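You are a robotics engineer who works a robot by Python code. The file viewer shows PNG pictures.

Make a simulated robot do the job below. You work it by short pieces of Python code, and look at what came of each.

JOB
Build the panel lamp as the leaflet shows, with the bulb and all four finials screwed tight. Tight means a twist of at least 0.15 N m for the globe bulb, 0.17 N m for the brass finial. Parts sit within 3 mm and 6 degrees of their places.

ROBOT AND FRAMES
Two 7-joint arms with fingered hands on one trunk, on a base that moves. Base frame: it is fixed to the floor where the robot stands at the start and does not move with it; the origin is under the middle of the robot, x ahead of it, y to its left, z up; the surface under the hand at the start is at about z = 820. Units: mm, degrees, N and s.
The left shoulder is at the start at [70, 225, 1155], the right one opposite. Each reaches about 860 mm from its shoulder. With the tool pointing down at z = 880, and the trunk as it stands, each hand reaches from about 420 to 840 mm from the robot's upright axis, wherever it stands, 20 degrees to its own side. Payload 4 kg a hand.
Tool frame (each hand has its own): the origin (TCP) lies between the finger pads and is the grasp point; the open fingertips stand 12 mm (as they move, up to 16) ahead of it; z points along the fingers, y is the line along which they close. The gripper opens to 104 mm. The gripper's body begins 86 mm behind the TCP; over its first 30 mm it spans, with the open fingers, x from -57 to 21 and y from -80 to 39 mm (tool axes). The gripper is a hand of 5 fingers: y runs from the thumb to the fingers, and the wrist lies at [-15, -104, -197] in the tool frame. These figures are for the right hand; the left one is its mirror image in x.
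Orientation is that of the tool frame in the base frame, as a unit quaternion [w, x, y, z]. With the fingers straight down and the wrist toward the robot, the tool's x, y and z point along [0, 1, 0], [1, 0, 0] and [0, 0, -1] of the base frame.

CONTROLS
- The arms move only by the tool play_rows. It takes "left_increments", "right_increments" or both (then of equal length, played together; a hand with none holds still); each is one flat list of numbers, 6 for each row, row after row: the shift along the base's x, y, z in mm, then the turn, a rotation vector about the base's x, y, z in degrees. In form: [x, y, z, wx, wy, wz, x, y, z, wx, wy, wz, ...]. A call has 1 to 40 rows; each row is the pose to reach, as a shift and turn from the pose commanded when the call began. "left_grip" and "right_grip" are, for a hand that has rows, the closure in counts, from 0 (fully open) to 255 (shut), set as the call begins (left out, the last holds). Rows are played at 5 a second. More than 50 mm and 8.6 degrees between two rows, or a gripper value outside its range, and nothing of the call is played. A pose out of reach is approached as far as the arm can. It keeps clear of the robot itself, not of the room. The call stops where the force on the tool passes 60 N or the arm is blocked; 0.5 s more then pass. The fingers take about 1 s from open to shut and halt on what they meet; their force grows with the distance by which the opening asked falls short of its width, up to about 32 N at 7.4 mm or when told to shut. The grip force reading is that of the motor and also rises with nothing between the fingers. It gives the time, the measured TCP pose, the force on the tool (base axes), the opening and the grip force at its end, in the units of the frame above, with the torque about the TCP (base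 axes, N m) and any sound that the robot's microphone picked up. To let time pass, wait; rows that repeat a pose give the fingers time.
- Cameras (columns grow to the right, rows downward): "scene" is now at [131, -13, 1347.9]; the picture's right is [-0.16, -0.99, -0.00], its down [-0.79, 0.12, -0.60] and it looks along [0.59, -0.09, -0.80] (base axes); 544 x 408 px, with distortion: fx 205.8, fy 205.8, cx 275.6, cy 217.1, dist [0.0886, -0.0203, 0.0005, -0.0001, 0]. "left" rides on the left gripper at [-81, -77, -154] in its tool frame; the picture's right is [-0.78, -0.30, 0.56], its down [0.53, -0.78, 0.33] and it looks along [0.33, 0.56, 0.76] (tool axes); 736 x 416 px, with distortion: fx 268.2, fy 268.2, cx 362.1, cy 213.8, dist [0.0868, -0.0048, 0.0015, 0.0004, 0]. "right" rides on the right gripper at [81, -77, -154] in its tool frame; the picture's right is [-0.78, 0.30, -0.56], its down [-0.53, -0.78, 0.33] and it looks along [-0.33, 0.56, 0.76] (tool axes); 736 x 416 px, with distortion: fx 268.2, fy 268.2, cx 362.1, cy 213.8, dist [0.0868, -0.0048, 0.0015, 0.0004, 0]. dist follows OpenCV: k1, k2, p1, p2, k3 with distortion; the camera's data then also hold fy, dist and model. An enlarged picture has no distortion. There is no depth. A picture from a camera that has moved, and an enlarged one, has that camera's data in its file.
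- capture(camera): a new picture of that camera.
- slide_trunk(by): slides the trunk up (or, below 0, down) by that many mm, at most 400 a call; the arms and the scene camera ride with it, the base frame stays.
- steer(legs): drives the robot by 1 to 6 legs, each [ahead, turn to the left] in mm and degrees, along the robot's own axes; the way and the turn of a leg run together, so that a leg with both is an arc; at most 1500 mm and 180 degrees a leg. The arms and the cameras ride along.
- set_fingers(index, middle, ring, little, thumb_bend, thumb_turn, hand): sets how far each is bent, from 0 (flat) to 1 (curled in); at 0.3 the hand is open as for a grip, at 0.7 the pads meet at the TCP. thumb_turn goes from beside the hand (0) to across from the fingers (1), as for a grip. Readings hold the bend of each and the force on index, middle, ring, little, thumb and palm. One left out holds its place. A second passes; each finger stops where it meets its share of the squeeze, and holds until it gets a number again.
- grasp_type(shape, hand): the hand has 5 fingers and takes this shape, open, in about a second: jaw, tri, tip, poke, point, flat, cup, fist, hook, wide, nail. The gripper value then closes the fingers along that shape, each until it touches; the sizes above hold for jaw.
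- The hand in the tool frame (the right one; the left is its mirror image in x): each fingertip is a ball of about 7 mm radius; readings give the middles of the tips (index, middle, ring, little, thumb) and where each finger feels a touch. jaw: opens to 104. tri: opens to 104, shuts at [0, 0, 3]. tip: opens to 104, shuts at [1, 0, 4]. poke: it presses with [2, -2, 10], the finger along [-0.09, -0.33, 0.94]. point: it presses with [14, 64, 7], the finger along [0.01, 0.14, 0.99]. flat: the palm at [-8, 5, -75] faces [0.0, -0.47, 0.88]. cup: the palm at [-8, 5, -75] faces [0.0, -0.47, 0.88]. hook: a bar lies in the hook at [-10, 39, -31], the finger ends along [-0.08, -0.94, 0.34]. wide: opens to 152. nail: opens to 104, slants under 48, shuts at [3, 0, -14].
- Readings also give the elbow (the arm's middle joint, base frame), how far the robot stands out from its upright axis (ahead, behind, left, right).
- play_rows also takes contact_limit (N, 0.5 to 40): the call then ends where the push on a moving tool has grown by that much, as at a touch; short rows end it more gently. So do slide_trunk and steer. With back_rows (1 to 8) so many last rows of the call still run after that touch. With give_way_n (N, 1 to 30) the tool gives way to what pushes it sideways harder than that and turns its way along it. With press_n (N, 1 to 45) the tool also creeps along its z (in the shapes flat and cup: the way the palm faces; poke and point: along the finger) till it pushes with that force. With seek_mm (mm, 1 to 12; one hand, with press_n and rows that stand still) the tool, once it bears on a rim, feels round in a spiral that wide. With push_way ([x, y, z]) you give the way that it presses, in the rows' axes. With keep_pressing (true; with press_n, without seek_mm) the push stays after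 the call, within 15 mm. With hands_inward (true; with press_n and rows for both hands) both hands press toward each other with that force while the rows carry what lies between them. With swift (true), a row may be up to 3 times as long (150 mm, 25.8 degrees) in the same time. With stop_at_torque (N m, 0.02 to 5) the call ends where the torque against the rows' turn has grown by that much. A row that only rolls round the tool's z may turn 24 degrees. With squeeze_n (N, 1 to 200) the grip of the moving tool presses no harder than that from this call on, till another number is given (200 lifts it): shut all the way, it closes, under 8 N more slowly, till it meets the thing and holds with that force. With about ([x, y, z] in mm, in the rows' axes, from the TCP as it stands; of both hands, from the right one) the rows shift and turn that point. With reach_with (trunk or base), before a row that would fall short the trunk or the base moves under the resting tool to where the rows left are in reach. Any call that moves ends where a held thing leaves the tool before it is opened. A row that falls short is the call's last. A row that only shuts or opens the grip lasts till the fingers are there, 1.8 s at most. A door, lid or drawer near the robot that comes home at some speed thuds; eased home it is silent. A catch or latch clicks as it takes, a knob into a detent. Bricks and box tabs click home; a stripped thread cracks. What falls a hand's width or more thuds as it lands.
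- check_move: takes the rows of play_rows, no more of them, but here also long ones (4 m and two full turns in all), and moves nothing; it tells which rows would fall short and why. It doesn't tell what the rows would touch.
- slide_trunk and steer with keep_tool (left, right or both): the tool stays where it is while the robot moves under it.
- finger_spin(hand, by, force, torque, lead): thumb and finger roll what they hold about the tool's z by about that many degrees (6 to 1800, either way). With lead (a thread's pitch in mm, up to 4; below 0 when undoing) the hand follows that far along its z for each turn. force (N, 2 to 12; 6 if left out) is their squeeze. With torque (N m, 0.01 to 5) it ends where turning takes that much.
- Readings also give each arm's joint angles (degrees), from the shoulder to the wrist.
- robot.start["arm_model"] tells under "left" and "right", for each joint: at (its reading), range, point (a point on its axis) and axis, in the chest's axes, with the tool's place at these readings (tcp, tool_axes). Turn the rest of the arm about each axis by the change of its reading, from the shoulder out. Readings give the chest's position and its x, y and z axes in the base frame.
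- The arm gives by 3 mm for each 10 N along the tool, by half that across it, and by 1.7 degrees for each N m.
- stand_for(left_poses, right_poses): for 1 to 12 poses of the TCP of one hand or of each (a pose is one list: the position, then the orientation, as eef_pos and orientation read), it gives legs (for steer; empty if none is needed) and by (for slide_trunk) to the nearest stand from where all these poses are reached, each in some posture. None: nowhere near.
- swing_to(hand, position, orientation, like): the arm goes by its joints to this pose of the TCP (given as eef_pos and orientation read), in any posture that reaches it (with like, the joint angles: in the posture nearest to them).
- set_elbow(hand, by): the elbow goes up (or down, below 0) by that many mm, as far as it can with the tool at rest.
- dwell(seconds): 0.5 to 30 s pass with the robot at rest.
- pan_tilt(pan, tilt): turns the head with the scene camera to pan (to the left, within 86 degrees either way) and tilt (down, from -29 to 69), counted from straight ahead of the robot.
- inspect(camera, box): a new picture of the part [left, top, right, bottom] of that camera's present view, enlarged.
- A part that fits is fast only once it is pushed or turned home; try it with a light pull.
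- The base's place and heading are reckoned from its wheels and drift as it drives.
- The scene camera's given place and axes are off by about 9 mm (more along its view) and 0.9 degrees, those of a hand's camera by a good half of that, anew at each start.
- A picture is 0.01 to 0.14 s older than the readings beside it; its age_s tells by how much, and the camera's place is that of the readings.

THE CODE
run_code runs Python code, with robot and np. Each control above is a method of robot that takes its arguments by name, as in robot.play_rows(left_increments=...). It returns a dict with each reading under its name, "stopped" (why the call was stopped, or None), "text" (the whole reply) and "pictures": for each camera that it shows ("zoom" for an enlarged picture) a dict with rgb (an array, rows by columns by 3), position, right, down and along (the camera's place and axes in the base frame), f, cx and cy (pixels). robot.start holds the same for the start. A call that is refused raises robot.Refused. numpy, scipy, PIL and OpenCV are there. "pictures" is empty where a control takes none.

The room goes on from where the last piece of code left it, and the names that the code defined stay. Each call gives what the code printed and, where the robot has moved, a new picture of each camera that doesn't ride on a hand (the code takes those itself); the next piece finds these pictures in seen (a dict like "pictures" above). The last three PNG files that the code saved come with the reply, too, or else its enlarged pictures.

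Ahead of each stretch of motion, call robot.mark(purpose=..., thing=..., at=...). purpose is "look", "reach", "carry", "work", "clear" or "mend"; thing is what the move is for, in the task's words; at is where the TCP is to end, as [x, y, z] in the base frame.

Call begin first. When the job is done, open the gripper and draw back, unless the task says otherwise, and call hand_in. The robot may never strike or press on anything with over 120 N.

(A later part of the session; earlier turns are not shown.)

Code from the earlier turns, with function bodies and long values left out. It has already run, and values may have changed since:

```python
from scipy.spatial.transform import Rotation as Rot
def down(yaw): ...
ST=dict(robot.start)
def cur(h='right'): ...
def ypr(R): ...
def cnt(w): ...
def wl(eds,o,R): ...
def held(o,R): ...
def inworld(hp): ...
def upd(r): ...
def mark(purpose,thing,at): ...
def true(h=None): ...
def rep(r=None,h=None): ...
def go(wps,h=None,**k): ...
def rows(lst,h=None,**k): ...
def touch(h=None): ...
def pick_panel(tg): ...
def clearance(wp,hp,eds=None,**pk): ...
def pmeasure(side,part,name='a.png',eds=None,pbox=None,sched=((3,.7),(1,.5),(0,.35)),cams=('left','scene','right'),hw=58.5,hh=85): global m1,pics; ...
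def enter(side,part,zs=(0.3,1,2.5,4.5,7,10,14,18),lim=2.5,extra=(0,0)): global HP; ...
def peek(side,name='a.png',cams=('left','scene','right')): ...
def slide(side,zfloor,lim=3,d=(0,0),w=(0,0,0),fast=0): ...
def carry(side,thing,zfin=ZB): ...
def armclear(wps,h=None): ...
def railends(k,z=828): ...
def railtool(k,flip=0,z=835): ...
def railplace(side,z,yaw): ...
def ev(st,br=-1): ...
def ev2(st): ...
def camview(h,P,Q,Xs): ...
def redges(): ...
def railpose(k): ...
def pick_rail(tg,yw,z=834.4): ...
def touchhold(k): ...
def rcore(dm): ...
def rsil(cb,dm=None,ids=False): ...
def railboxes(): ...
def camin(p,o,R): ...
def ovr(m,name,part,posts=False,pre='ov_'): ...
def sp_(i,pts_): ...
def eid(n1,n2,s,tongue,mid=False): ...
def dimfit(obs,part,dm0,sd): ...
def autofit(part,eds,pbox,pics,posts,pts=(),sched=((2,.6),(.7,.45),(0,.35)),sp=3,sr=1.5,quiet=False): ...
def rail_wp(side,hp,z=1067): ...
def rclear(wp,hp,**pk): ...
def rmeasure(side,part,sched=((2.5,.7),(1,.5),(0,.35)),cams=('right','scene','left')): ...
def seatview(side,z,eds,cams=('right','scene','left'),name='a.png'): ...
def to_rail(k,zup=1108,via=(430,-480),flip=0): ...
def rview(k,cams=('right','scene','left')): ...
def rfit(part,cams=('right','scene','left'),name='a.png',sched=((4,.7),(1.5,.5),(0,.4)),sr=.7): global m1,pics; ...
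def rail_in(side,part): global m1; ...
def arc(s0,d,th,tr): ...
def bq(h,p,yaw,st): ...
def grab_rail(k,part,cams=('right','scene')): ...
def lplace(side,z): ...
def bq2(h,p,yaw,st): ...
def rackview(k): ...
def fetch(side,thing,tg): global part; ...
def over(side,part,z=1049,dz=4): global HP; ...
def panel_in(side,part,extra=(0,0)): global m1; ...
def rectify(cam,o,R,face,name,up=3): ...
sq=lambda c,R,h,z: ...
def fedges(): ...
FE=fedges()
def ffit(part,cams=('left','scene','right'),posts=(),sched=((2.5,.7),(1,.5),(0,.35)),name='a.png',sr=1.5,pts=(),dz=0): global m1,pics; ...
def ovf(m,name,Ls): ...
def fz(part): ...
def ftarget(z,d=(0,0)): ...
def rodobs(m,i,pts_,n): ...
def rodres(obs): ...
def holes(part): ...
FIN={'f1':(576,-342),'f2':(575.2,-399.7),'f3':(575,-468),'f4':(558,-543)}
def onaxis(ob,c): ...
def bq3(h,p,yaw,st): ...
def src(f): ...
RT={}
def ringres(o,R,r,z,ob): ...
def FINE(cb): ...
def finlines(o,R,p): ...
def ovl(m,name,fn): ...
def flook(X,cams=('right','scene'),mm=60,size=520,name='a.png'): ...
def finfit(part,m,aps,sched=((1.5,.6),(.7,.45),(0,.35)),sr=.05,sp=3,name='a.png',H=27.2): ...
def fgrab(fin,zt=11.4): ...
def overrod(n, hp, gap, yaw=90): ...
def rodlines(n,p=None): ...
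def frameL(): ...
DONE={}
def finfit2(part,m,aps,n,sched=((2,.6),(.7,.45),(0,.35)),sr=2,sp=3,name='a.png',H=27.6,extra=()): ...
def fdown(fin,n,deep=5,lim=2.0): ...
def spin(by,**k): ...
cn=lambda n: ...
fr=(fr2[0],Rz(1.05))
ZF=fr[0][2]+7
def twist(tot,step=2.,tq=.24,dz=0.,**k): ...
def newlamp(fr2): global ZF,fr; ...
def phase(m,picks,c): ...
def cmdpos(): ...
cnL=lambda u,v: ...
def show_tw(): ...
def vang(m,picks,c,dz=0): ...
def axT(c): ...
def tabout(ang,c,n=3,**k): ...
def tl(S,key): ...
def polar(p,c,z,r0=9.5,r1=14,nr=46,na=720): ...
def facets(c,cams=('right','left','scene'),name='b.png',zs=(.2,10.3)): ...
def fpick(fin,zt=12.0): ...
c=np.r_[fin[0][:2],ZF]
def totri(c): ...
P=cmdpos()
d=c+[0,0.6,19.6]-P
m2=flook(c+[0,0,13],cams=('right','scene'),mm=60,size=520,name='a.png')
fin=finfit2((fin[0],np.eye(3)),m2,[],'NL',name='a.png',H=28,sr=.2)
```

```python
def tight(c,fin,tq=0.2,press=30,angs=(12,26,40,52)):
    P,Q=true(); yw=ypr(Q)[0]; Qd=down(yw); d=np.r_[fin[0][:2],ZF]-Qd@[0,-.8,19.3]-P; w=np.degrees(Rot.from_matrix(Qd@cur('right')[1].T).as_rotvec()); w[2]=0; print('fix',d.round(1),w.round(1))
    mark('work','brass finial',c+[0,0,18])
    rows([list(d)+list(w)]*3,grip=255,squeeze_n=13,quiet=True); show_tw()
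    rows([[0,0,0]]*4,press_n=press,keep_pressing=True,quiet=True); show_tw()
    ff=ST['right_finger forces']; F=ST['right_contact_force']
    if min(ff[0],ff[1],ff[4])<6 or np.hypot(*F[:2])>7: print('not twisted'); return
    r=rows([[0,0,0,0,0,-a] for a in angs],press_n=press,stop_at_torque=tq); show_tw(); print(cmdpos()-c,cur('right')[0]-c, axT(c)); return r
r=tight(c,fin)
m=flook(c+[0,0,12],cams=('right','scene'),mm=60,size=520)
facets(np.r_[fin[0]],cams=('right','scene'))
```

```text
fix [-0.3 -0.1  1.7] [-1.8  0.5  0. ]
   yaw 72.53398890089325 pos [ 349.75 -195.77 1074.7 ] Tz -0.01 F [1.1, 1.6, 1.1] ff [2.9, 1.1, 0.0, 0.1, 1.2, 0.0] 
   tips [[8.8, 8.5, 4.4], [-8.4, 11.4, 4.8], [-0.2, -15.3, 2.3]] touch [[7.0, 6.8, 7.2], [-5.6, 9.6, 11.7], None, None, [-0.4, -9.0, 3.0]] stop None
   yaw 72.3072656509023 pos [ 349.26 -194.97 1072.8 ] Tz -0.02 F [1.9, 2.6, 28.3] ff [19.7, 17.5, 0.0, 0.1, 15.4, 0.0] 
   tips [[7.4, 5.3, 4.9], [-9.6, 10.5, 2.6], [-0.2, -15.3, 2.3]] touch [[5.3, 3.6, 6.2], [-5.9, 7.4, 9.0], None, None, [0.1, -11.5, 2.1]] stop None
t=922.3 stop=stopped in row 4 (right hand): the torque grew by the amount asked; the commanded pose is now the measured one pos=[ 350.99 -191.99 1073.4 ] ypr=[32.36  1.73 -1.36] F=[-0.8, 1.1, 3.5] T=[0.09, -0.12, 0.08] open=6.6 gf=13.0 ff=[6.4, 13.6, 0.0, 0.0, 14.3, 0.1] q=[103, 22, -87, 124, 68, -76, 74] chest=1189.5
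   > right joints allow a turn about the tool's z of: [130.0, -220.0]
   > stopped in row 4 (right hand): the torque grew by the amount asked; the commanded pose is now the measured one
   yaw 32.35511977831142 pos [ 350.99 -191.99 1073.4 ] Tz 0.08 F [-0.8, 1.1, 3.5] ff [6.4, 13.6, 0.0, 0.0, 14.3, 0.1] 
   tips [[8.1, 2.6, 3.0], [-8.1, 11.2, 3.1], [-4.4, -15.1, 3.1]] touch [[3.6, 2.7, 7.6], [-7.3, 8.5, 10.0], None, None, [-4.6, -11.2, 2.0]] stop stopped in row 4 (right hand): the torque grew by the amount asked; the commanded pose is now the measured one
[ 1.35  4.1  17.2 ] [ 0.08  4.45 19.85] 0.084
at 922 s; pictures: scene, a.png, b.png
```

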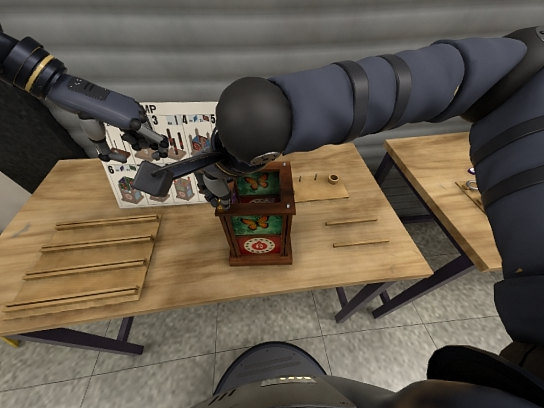

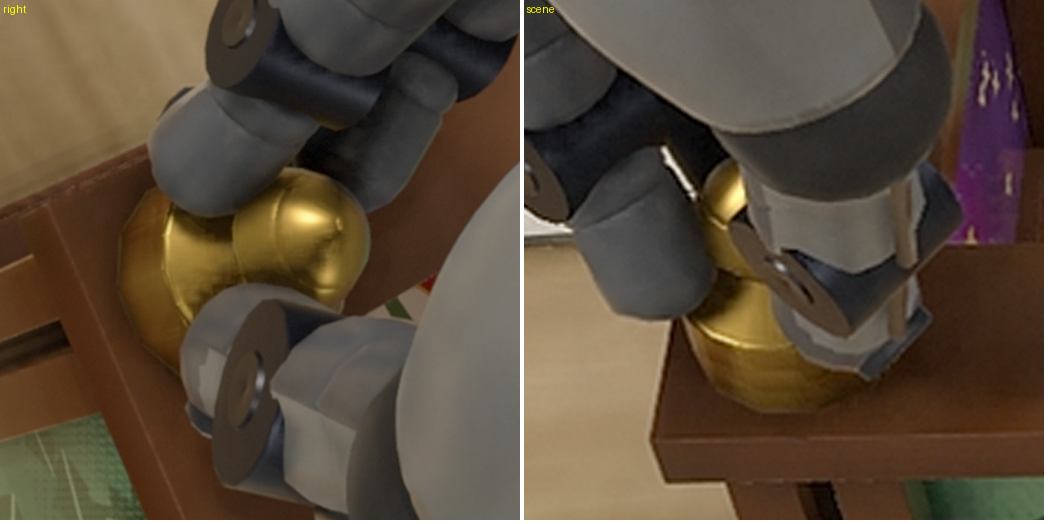

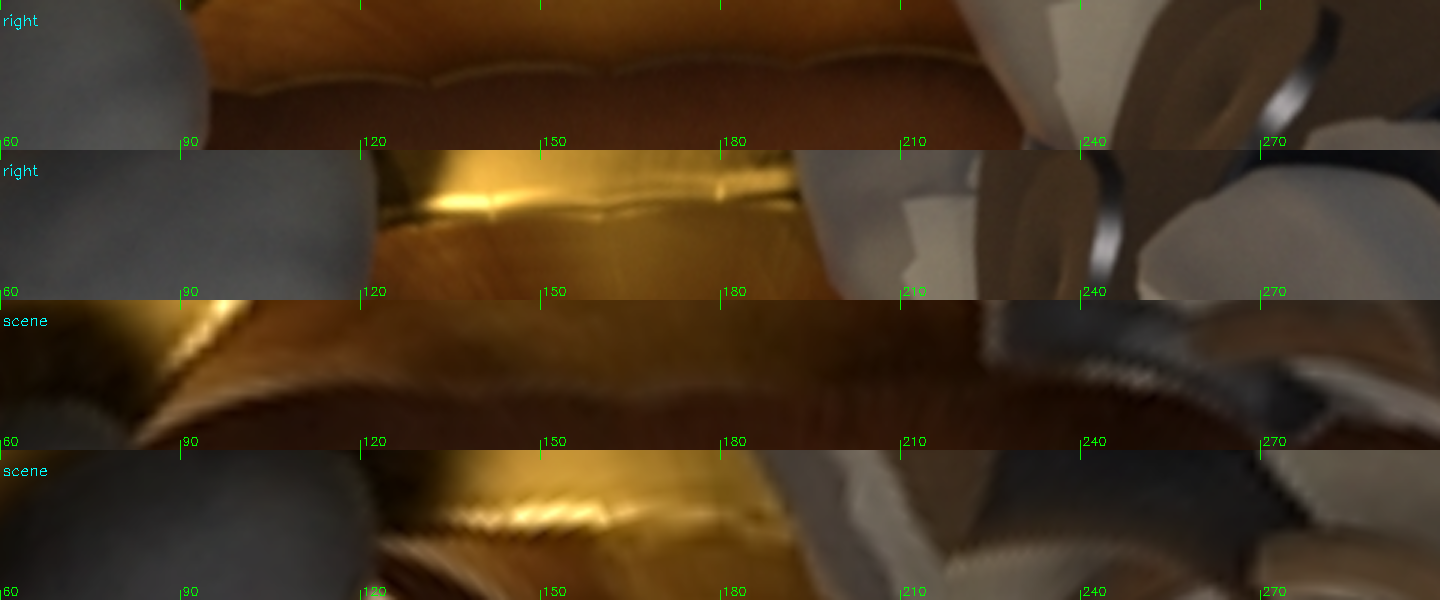

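```python
DONE['NL']=c.copy()
f2=np.r_[FIN['f2'][:2],828.7]
P=cmdpos()
wps=[(c+[0,0,30],down(33)),(c+[3,-4,52],down(37)),(np.array([440,-290,1135.]),down(62)),(np.array([560,-410,1085.]),down(95)),(np.array([574,-403,960.]),down(106)),(f2+[0,0,54],down(108))]
go(wps,check=True,base=(P,cur('right')[1])); armclear(wps); armclear(wps[:4]); armclear(wps[:5]); armclear(wps+[(f2+[0,0,12],down(108))])
```

```text
16 rows: every row is in reach
right fingertips at the last pose, as now bent (base frame): [[568.0, -388.0, 880.0], [581.0, -375.0, 880.0], [602.0, -383.0, 949.0], [614.0, -381.0, 953.0], [586.0, -401.0, 880.0]]
q [ 76.  19. -77.  35. 113. -87. -96.] wrist [ 620. -495. 1080.] elbow [ 318. -556. 1117.] forearm axis to rod tips {'FL': 305, 'FR': 184, 'NL': 350, 'NR': 229} camera {'FL': 290, 'FR': 169, 'NL': 349, 'NR': 257}
q [ 92.  30. -73.  56. 116. -91. -66.] wrist [ 584. -512. 1282.] elbow [ 302. -616. 1204.] forearm axis to rod tips {'FL': 383, 'FR': 284, 'NL': 421, 'NR': 314} camera {'FL': 332, 'FR': 235, 'NL': 373, 'NR': 290}
q [ 82.  23. -76.  43. 114. -90. -87.] wrist [ 617. -499. 1157.] elbow [ 317. -578. 1151.] forearm axis to rod tips {'FL': 325, 'FR': 213, 'NL': 373, 'NR': 258} camera {'FL': 293, 'FR': 175, 'NL': 351, 'NR': 260}
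q [  73.   15.  -77.   28.  112.  -85. -102.] wrist [ 620. -495. 1038.] elbow [ 319. -536. 1100.] forearm axis to rod tips {'FL': 298, 'FR': 173, 'NL': 334, 'NR': 210} camera {'FL': 296, 'FR': 180, 'NL': 354, 'NR': 265}
at 922 s; pictures: scene
```

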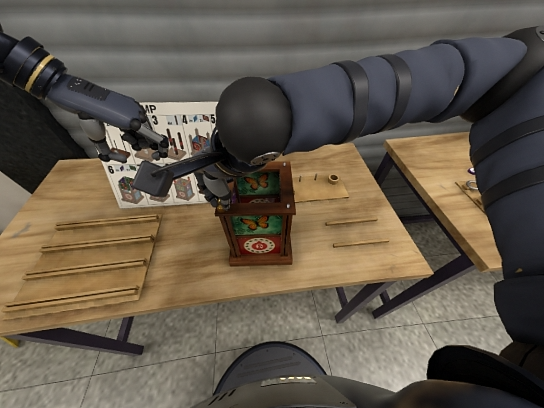

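```python
def release(c):
    mark('clear','brass finial',c+[0,0,48]); d=c+[0,0,48]-cmdpos()
    rows([[d[0]*a,d[1]*a,d[2]*b] for a,b in((0,0),(.2,.03),(.7,.15),(1,.5),(1,1))],grip=cnt(52))
release(c)
fr2=ffit(fr,name='c.png')
mark('reach','brass finial',f2+[0,0,12])
P=cmdpos(); go([(c+[12,-14,62],down(38))]+wps[2:],base=(P,cur('right')[1]))
upd(robot.grasp_type(shape='tip',hand='right')); rep()
m=flook(f2+[0,0,12],cams=('right','scene'),mm=60,size=520)
ovl(m,'a.png',lambda p:finlines(f2,np.eye(3),p))
```

```text
t=925.1 stop=None pos=[ 349.85 -195.18 1100.2 ] ypr=[31.94  1.24 -0.83] F=[0.5, -1.2, -1.0] T=[-0.03, -0.01, -0.03] open=51.8 gf=0.1 ff=[0.0, 0.1, 0.0, 0.0, 0.0, 0.0] q=[106, 23, -84, 123, 73, -79, 72] chest=1189.9
   > right joints allow a turn about the tool's z of: [130.0, -220.0]
lamp [ 406.08 -268.89] -7.87 posts {'FL': [-0.0, -0.0, -0.0], 'FR': [0.0, 0.0, -0.0], 'NL': [-0.0, -0.0, 0.0], 'NR': [-0.0, -0.0, -0.0]} 
 views [('left', [-0.79, 1.39, -1.35, 0.02, 0.07, -0.07]), ('right', [1.25, -0.63, -1.69, 0.0, 0.01, 0.12]), ('scene', [-0.03, -0.05, 0.19, -0.0, -0.01, -0.01])]
 edges {('left', 'part'): (506, 0.06), ('right', 'part'): (258, 0.08), ('scene', 'part'): (620, 0.14)}
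frame [ 405.72 -269.75 1046.82] [-0.1  -0.03 -8.  ] hold [-92.95   6.03  51.97]
part in lamp [  -0.24   -0.91 1046.82] rot [-0.1  -0.03 -0.13]
t=928.8 stop=None pos=[ 573.06 -401.1   881.  ] ypr=[107.86  -0.11  -0.02] F=[0.1, 0.2, 0.3] T=[0.0, 0.03, 0.04] open=51.8 gf=0.1 ff=[0.0, 0.1, 0.1, 0.1, 0.0, 0.1] q=[74, 19, -72, 35, 108, -88, -96] chest=1190.7
   > right joints allow a turn about the tool's z of: [230.0, -10.0]
t=929.7 stop=None pos=[ 574.07 -400.22  881.5 ] ypr=[107.75  -0.11  -0.02] F=[1.0, 0.6, -0.1] T=[-0.03, 0.04, -0.04] open=90.8 gf=0.1 ff=[0.0, 0.1, 0.0, 0.0, 0.0, 0.0] q=[74, 18, -72, 35, 108, -88, -96] chest=1190.6
at 930 s; pictures: scene, ov_c.png, a.png, ov_a.png
```

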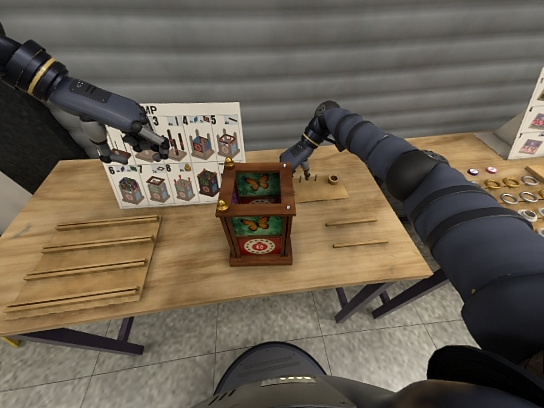

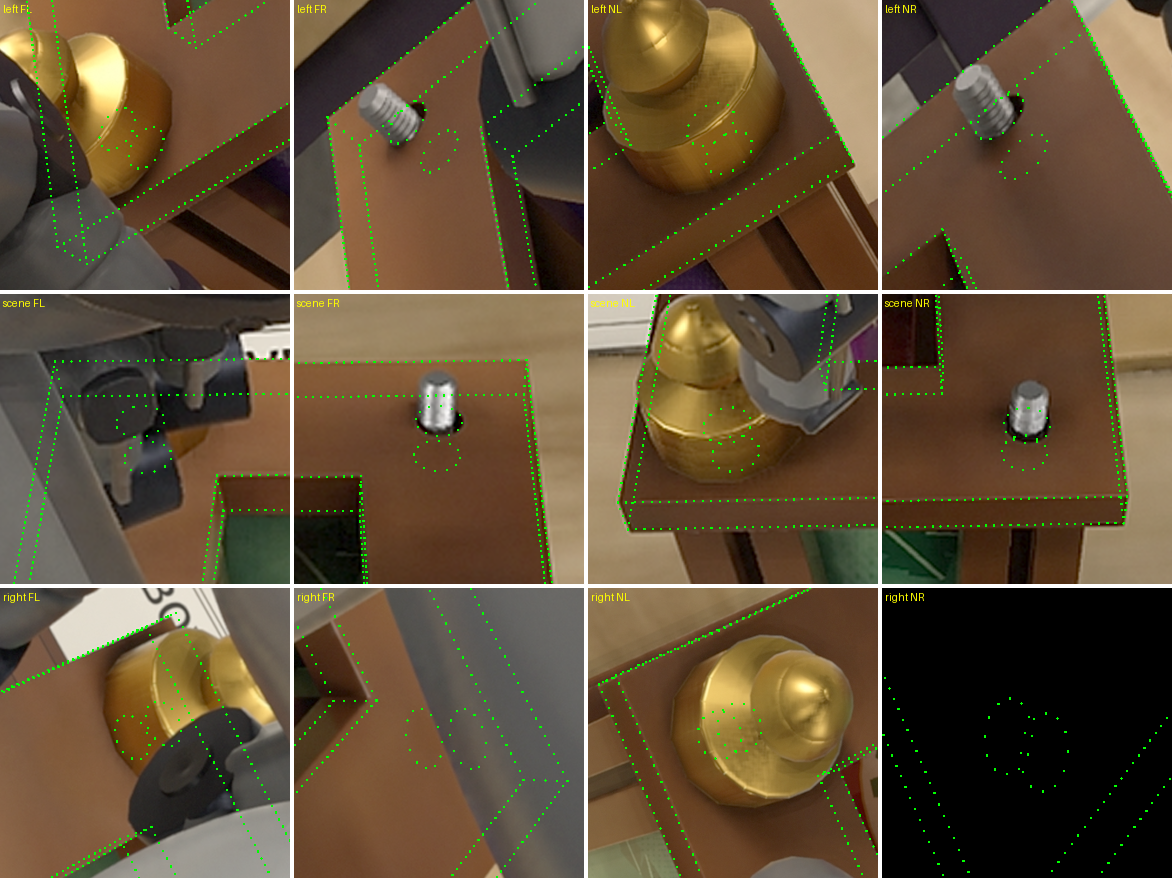

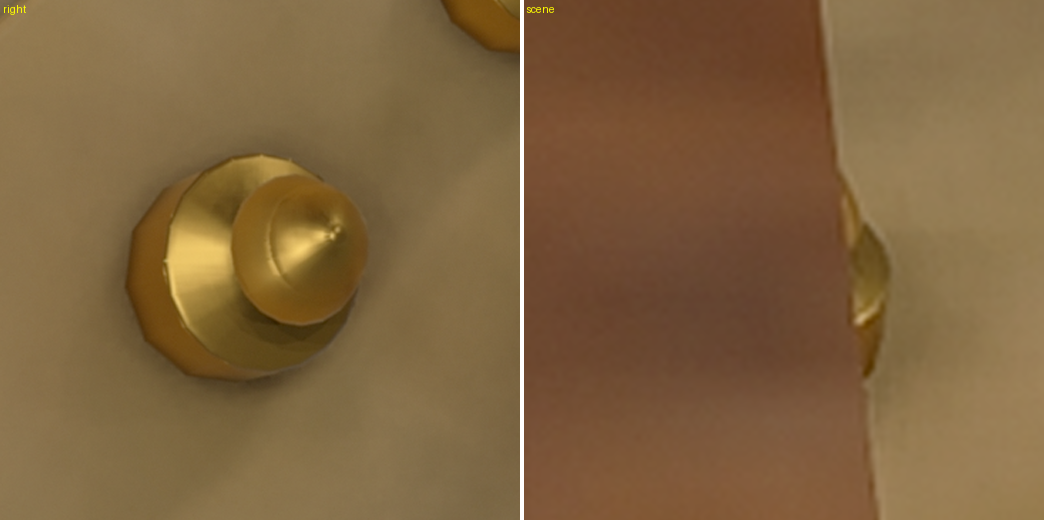

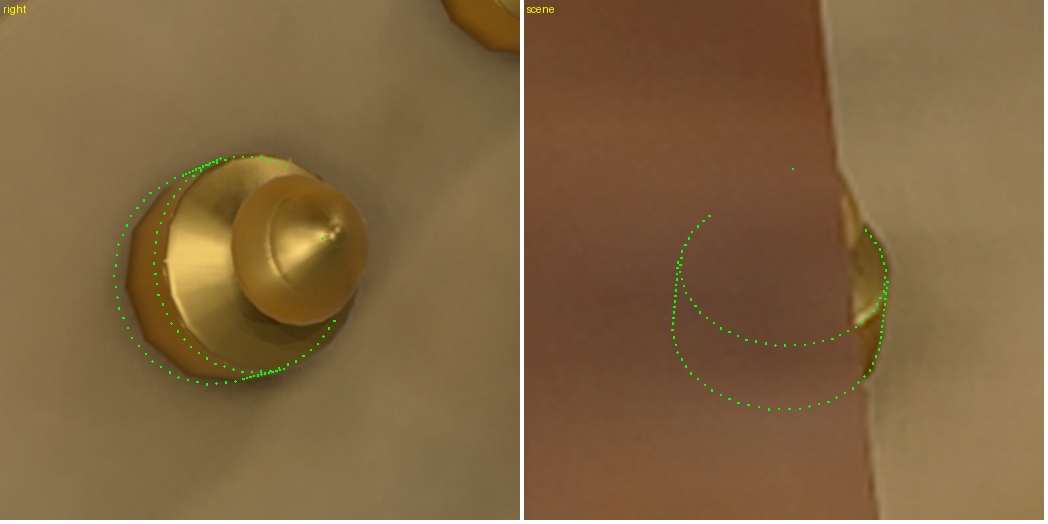

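```python
newlamp(fr2)
m=flook(f2+[0,0,12],cams=('right','left'),mm=60,size=520)
fin=finfit((f2+[0,0,.3],np.eye(3)),m[:1],[(0,(335,232))],sp=.3,H=27.6)
f1=np.r_[FIN['f1'][:2],829.]; print('f1 in tool',held(f1,np.eye(3))[0])
```

```text
lamp [ 406.03 -268.79] -7.91 posts {'FL': [-0.0, -0.0, -0.0], 'FR': [0.0, 0.0, -0.0], 'NL': [-0.0, -0.0, 0.0], 'NR': [-0.0, -0.0, -0.0]} 
 views [('right', [-0.56, -0.77, 0.07, -0.01, 0.02, 0.0])]
 pts res [0.49]
 edges {('right', 'part'): (102, 0.11)}
finial [ 573.91 -400.48  828.99] axis [-0.  0.  1.] in tool [ 0.34 -0.17 52.  ] axis [-0.  0. -1.] TCP [ 574.09 -400.27  880.99]
f1 in tool [-19.49  54.19  52.06]
at 932 s; pictures: a.png, ov_a.png
```

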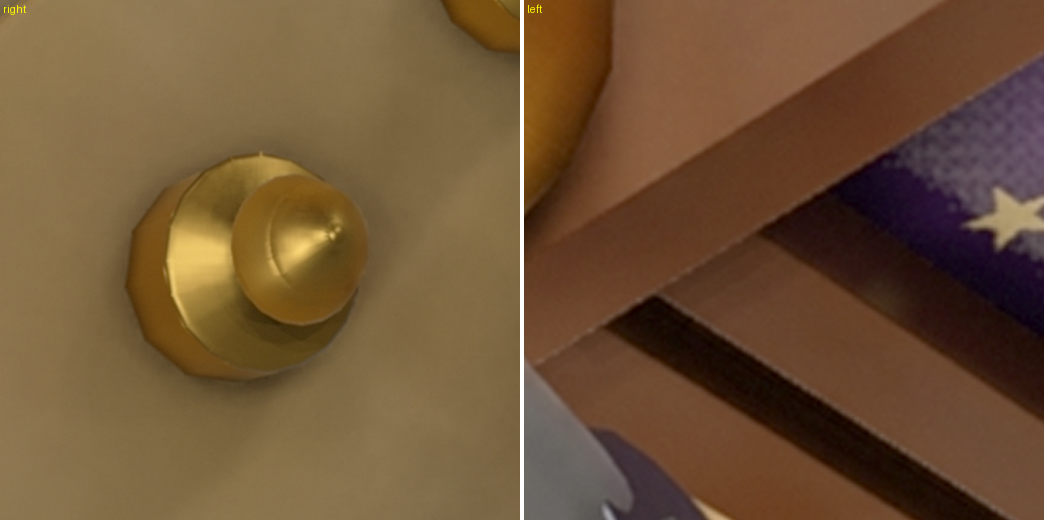

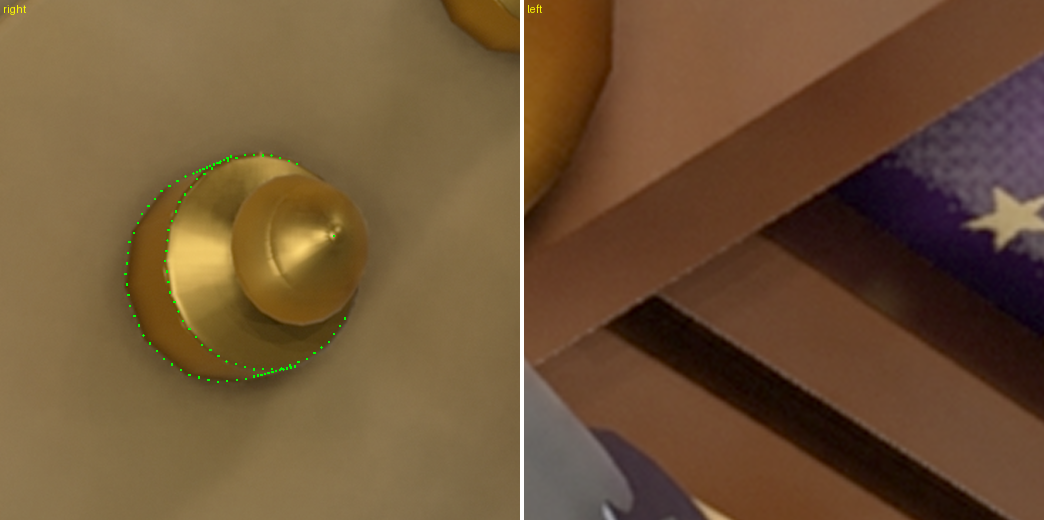

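```python
print(cmdpos()-true()[0])
def fpick(fin,zt=12.0,op=33):
    hp=held(*fin)[0]; P,Q=true(); d=Q@(hp-[0,-0.5,zt]); d=d+0.5*(P-cmdpos()); print('move',d.round(2))
    fs=[(0.3,.01),(.7,.05),(1,.16),(1,.38),(1,.62),(1,.82),(1,.95),(1,1),(1,1)]
    rows([[d[0]*a,d[1]*a,d[2]*b] for a,b in fs],grip=cnt(op)); touch()
fpick(fin)
m=flook(fin[0]+[0,0,12],cams=('right',),mm=110,size=700,name='b.png')
m=flook(fin[0]+[0,0,12],cams=('right',),mm=60,size=520,name='a.png')
fin=finfit(fin,m,[],sp=.3,sched=((2.5,.8),(1,.5),(0,.35)),H=27.6)
```

```text
[-0.34 -1.09  1.74]
move [ -0.18   0.8  -40.88]
t=937.5 stop=None pos=[ 572.98 -399.1   840.9 ] ypr=[107.75  -0.11  -0.02] F=[0.6, 0.1, -0.7] T=[0.01, -0.02, 0.0] open=33.7 gf=0.0 ff=[0.0, 0.0, 0.0, 0.0, 0.1, 0.1] q=[72, 15, -72, 29, 107, -86, -101] chest=1190.6
   > right joints allow a turn about the tool's z of: [220.0, 0.0]
['right_fingertips: [[-0.5, 23.3, 4.1], [-8.7, -2.9, -46.7], [-25.0, -7.3, -54.2], [-35.9, -8.1, -61.7], [0.3, -23.8, 3.0]]']
lamp [ 406.03 -268.79] -7.91 posts {'FL': [-0.0, -0.0, -0.0], 'FR': [0.0, 0.0, -0.0], 'NL': [-0.0, -0.0, 0.0], 'NR': [-0.0, -0.0, -0.0]} 
 views [('right', [1.0, 0.09, -0.13, 0.0, -0.0, 0.0])]
 edges {('right', 'part'): (87, 0.09)}
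finial [ 573.62 -400.5   829.01] axis [-0.  0.  1.] in tool [-0.2  -1.37 12.16] axis [ 0. -0. -1.] TCP [ 573.02 -399.24  841.17]
at 938 s; pictures: scene, b.png, a.png, ov_a.png
```

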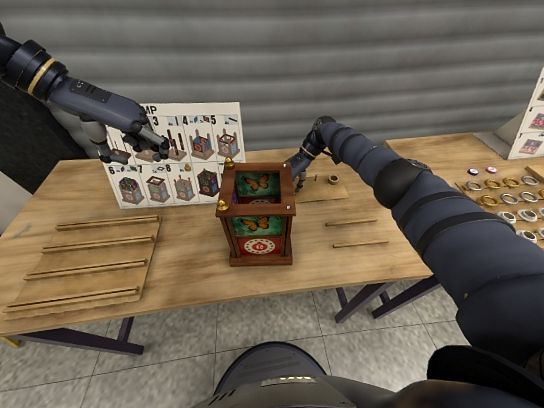

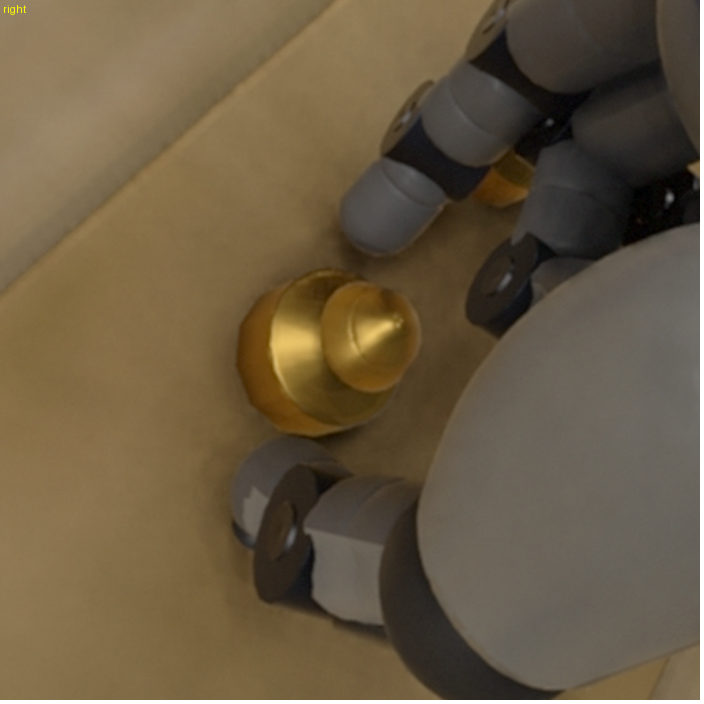

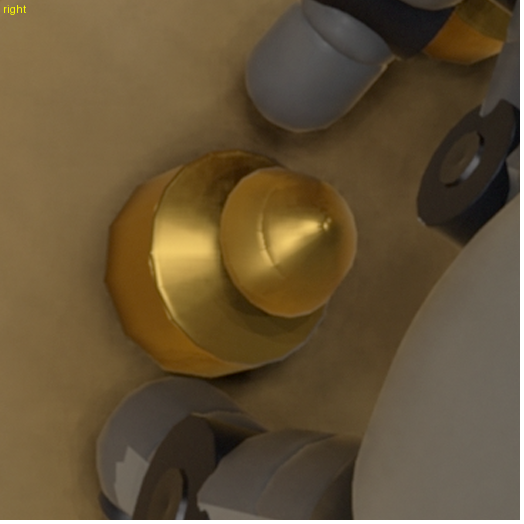

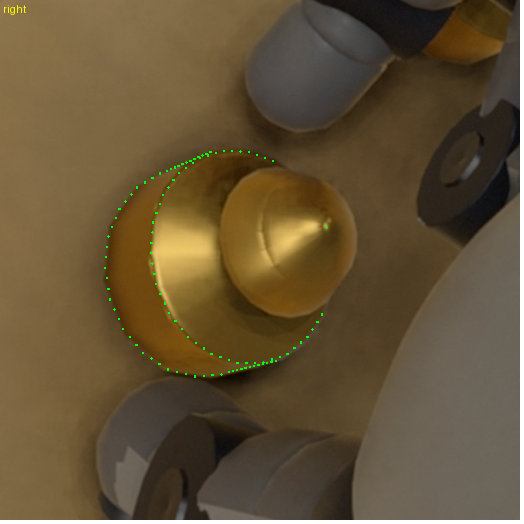

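```python
rows([[0,0,-0.4]]*2,grip=255,squeeze_n=6); touch()
m=flook(fin[0]+[0,0,12],cams=('right',),mm=60,size=520,name='a.png')
fin=finfit(fin,m,[],sp=1,sched=((2.5,.8),(1,.5),(0,.35)),H=27.6,sr=1)
hp=held(*fin)
for yw in(75,90,100):
    wps=[(true()[0]+[0,-2,70],down(107)),(np.array([560,-398,1060.]),down((107+yw)/2)),(overrod('FR',hp,48,yw)[0]+[40,-22,0],down(yw)),(overrod('FR',hp,34,yw)[0]+[2,-1,0],down(yw)),overrod('FR',hp,8,yw)]
    print(yw,end=' '); armclear(wps)
```

```text
t=939.2 stop=None pos=[ 573.18 -399.    840.5 ] ypr=[107.75  -0.11  -0.02] F=[-0.8, 0.2, -0.7] T=[0.02, -0.02, 0.01] open=19.9 gf=5.3 ff=[4.7, 0.0, 0.0, 0.0, 4.6, 0.0] q=[72, 15, -72, 28, 107, -86, -101] chest=1190.6
   > right joints allow a turn about the tool's z of: [220.0, 0.0]
['right_fingertips: [[1.4, 17.3, 3.8], [-8.0, -3.0, -53.9], [-25.4, -7.2, -61.5], [-35.9, -7.5, -67.4], [-0.4, -16.5, 3.0]]', 'right_touch: [[0.5, 11.2, 1.3], -, -, -, [-0.5, -10.8, 0.9]]']
lamp [ 406.03 -268.79] -7.91 posts {'FL': [-0.0, -0.0, -0.0], 'FR': [0.0, 0.0, -0.0], 'NL': [-0.0, -0.0, 0.0], 'NR': [-0.0, -0.0, -0.0]} 
 views [('right', [0.16, -0.22, -0.08, 0.0, 0.0, 0.0])]
 edges {('right', 'part'): (62, 0.07)}
finial [ 572.55 -398.91  829.4 ] axis [-0.01  0.01  1.  ] in tool [-0.34  0.49 11.4 ] axis [ 0.    0.01 -1.  ] TCP [ 572.38 -399.48  840.8 ]
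75 q [ 86.  43. -69.  99. 102. -73. -20.] wrist [ 449. -447. 1277.] elbow [ 262. -676. 1181.] forearm axis to rod tips {'FL': 320, 'FR': 241, 'NL': 346, 'NR': 271} camera {'FL': 278, 'FR': 207, 'NL': 266, 'NR': 190}
90 q [ 85.  39. -67.  92. 109. -80. -37.] wrist [ 476. -447. 1277.] elbow [ 274. -660. 1175.] forearm axis to rod tips {'FL': 318, 'FR': 241, 'NL': 355, 'NR': 276} camera {'FL': 287, 'FR': 207, 'NL': 285, 'NR': 204}
100 q [ 85.  36. -66.  87. 113. -86. -48.] wrist [ 494. -443. 1277.] elbow [ 284. -647. 1173.] forearm axis to rod tips {'FL': 316, 'FR': 239, 'NL': 359, 'NR': 276} camera {'FL': 292, 'FR': 207, 'NL': 297, 'NR': 214}
at 939 s; pictures: scene, a.png, ov_a.png
```

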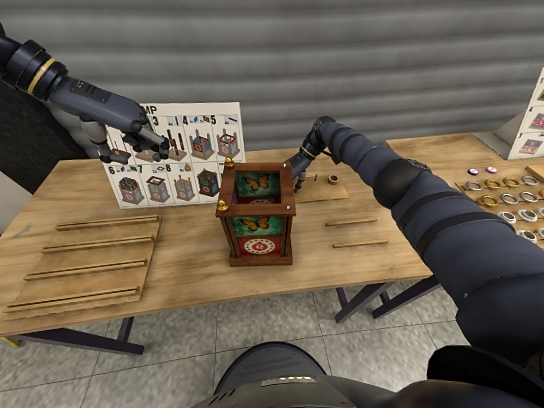

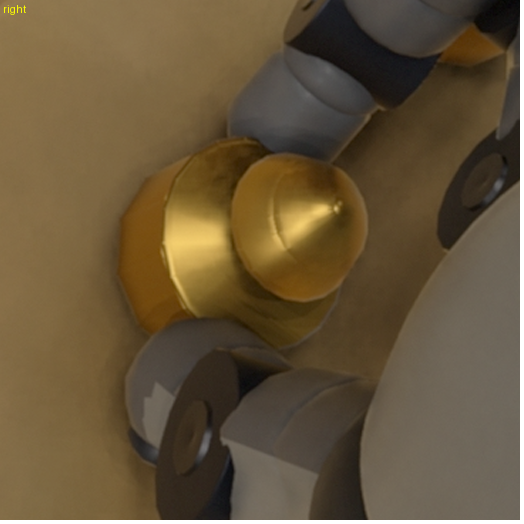

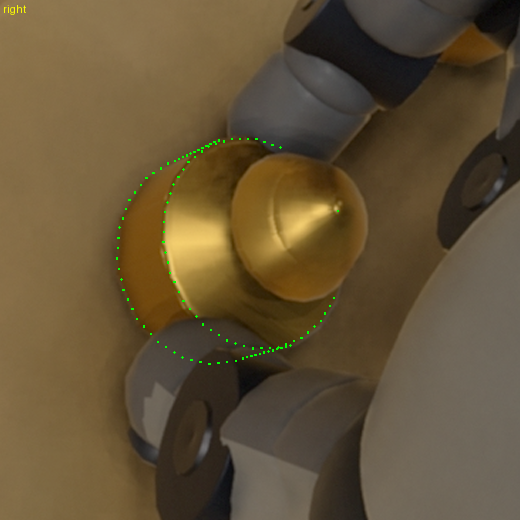

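```python
yw=90
wps=[(true()[0]+[0,-2,70],down(107)),(np.array([562,-398,1065.]),down(98)),(overrod('FR',hp,48,yw)[0]+[40,-22,0],down(yw+1)),(overrod('FR',hp,34,yw)[0]+[2,-1,0],down(yw)),overrod('FR',hp,8,yw)]
mark('carry','brass finial',RT['FR']+[0,0,8])
go(wps,hold=1); touch()
fin=inworld(hp)
m=flook(RT['FR']+[0,0,14],cams=('left','right','scene'),mm=70,size=520,name='a.png')
ovl(m,'a.png',lambda p:finlines(*fin,p)+rodlines('FR')+wl(FE,*fr))
```

```text
t=942.0 stop=None pos=[ 461.94 -342.1  1080.4 ] ypr=[90.36  0.23  0.23] F=[0.1, -0.6, -0.4] T=[0.0, 0.04, -0.04] open=20.4 gf=6.4 ff=[4.7, 0.1, 0.1, 0.1, 4.7, 0.0] q=[86, 40, -70, 91, 111, -78, -39] chest=1194.6
   > right joints allow a turn about the tool's z of: [220.0, -120.0]
['right_fingertips: [[0.0, 17.0, 4.5], [-8.3, -2.0, -58.6], [-24.8, -4.9, -64.4], [-35.4, -6.5, -69.8], [-0.4, -16.5, 3.0]]', 'right_touch: [[1.1, 11.7, 2.1], -, -, -, [-0.5, -11.5, 0.5]]']
at 942 s; pictures: scene, a.png, ov_a.png
```

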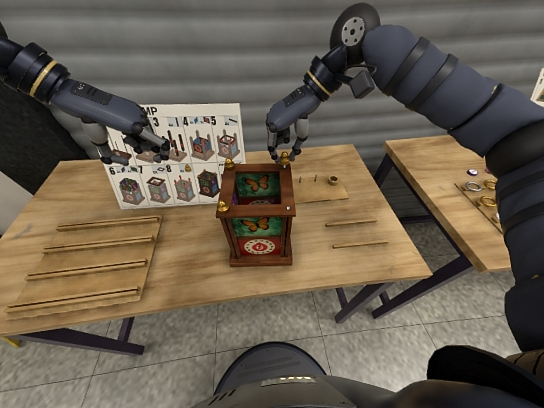

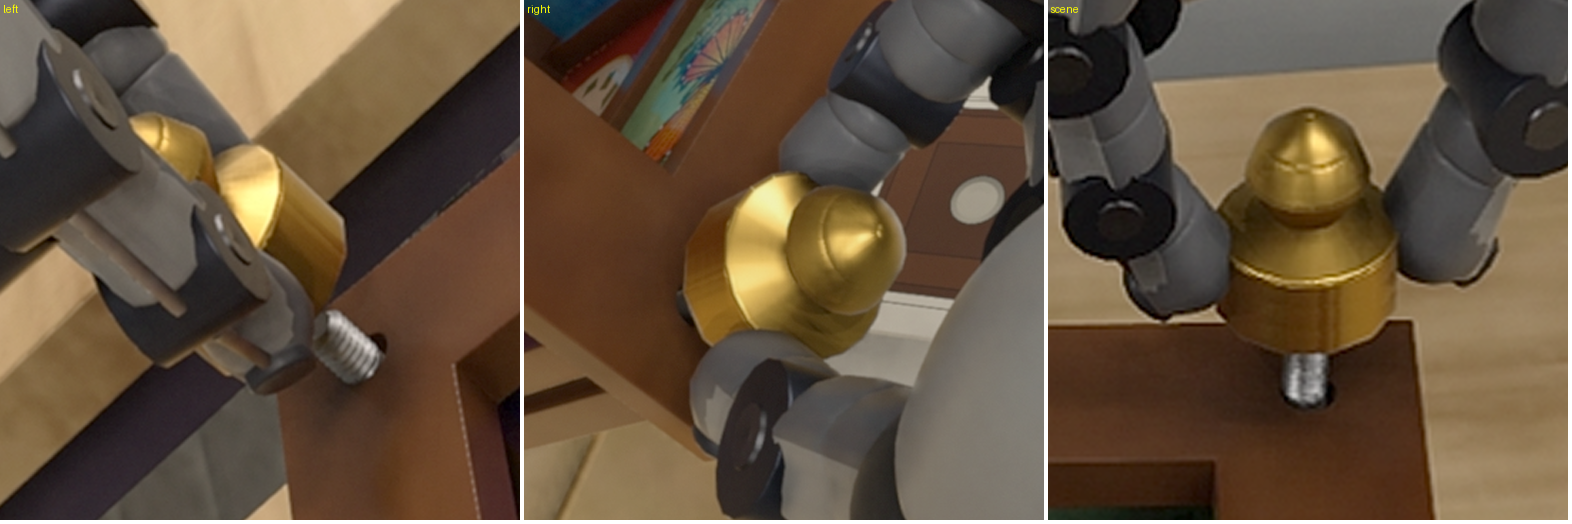

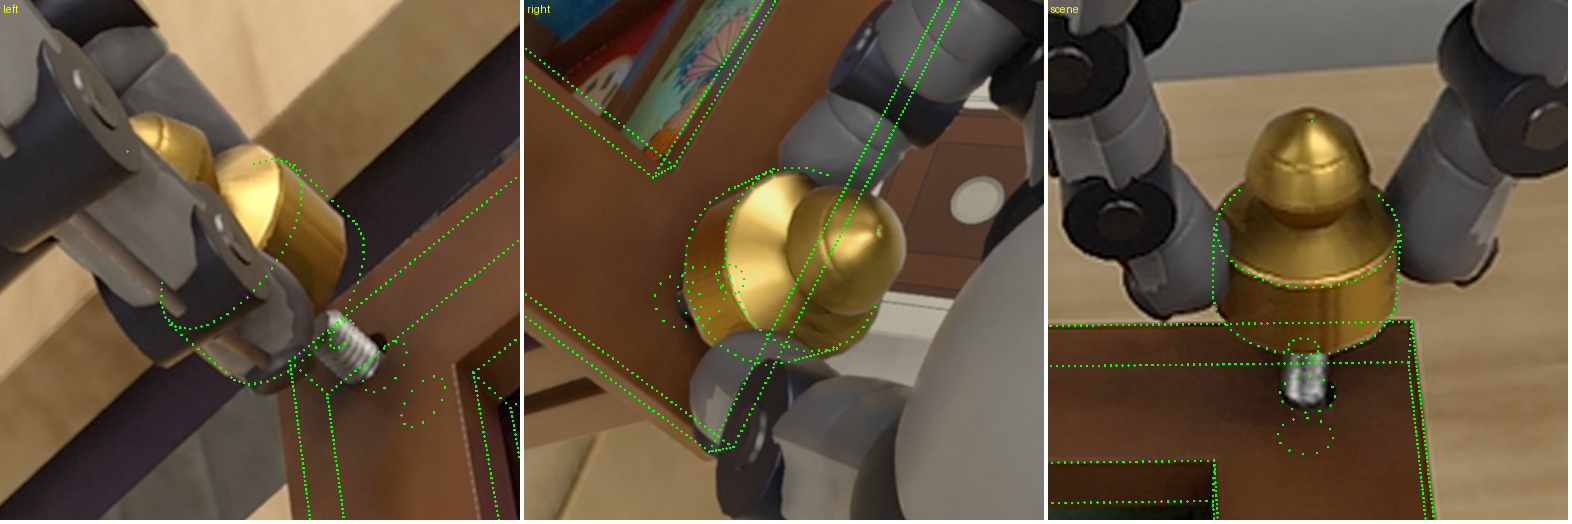

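```python
fin=finfit2(fin,m,[(1,(880,231)),(2,(1310,116))],'FR',name='a.png',H=28,sched=((3.2,.8),(1.2,.5),(.5,.4),(0,.35)))
```

```text
lamp [ 406.03 -268.79] -7.91 posts {'FL': [-0.0, -0.0, -0.0], 'FR': [0.0, 0.0, -0.0], 'NL': [-0.0, -0.0, 0.0], 'NR': [-0.0, -0.0, -0.0]} 
 views [('left', [-0.79, 1.18, -1.53, 0.08, 0.06, -0.04]), ('right', [-0.23, 1.12, 0.39, 0.1, -0.04, 0.07]), ('scene', [0.06, 0.03, -0.0, 0.01, 0.0, -0.0])]
 pts res [0.02 0.24]
 edges {('left', 'part'): (20, 0.09), ('left', 'lamp'): (443, 0.06), ('right', 'part'): (42, 0.11), ('right', 'lamp'): (357, 0.07), ('scene', 'part'): (18, 0.21), ('scene', 'lamp'): (541, 0.13)}
finial [ 462.5  -342.31 1068.7 ] from rod tip [1.09 0.04 7.7 ] tilt [-1.6  1.3] in tool [-0.54  0.23 11.41] TCP [ 462.   -342.6  1080.11]
at 942 s; pictures: ov_a.png
```

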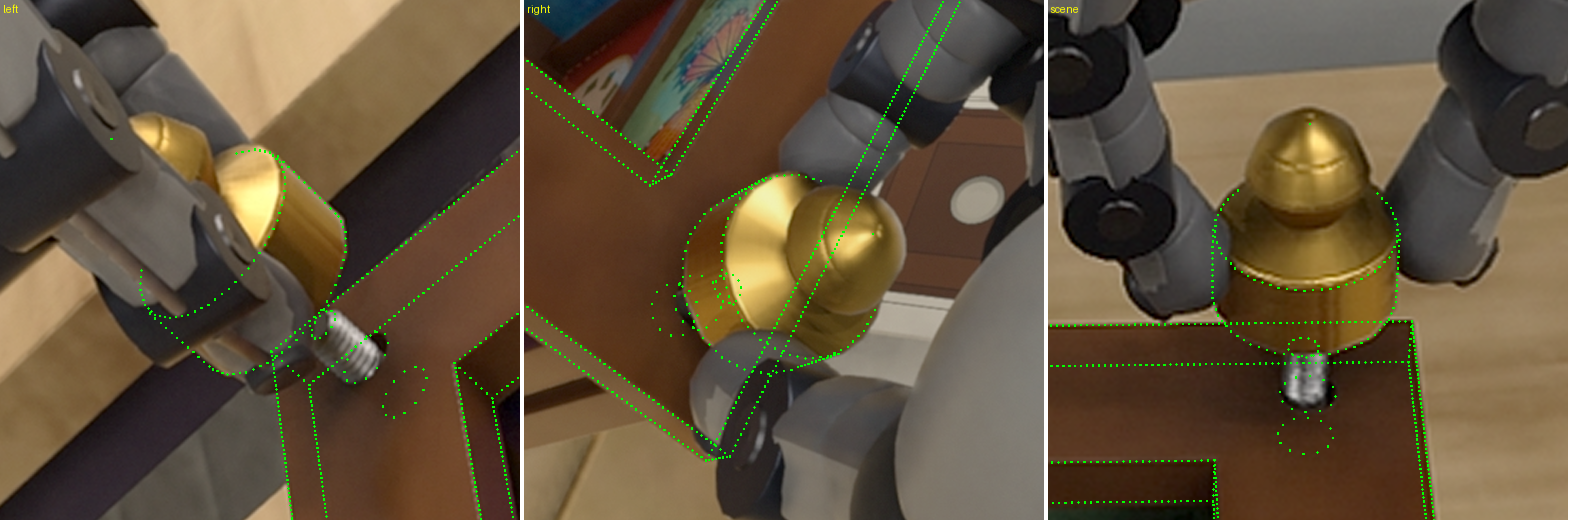

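```python
hp=held(*fin)
r=fdown(fin,'FR'); fin=inworld(hp); print(fin[0]-RT['FR'])
m=flook(RT['FR']+[0,0,8],cams=('left','right','scene'),mm=60,size=520,name='a.png')
fin=finfit2(fin,m,[],'FR',name='a.png',H=28,sr=1.5); print('gap',fin[0][2]-ZF,cmdpos()-np.r_[RT['FR'][:2],ZF])
```

```text
t=944.0 stop=None pos=[ 461.03 -343.19 1067.6 ] ypr=[90.36  0.34  0.23] F=[0.9, 0.3, -0.1] T=[0.03, -0.01, 0.05] open=20.4 gf=6.8 ff=[4.4, 0.1, 0.0, 0.0, 4.8, 0.0] q=[85, 40, -71, 92, 110, -77, -39] chest=1194.6
   > right joints allow a turn about the tool's z of: [220.0, -130.0]
['right_fingertips: [[0.0, 17.0, 4.5], [-8.3, -2.0, -58.6], [-24.8, -4.9, -64.4], [-35.4, -6.5, -69.8], [-0.4, -16.5, 3.0]]', 'right_touch: [[1.4, 12.4, 3.0], -, -, -, [0.0, -10.8, 0.5]]']
[ 0.58 -0.54 -4.88]
lamp [ 406.03 -268.79] -7.91 posts {'FL': [-0.0, -0.0, -0.0], 'FR': [0.0, 0.0, -0.0], 'NL': [-0.0, -0.0, 0.0], 'NR': [-0.0, -0.0, -0.0]} 
 views [('left', [-0.84, 1.25, -1.58, 0.06, 0.06, -0.04]), ('right', [-0.64, -0.16, 0.99, 0.06, -0.02, 0.01]), ('scene', [0.06, 0.02, 0.0, 0.0, 0.0, -0.0])]
 edges {('left', 'part'): (19, 0.05), ('left', 'lamp'): (436, 0.04), ('right', 'part'): (56, 0.11), ('right', 'lamp'): (326, 0.06), ('scene', 'part'): (18, 0.12), ('scene', 'lamp'): (533, 0.13)}
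finial [ 462.04 -343.12 1057.65] from rod tip [ 0.63 -0.77 -3.35] tilt [-0.3  1.2] in tool [-0.76  0.14 10.79] TCP [ 461.32 -343.34 1068.44]
gap 4.097463266536124 [-0.35 -1.19 15.46]
at 944 s; pictures: scene, a.png, ov_a.png
```

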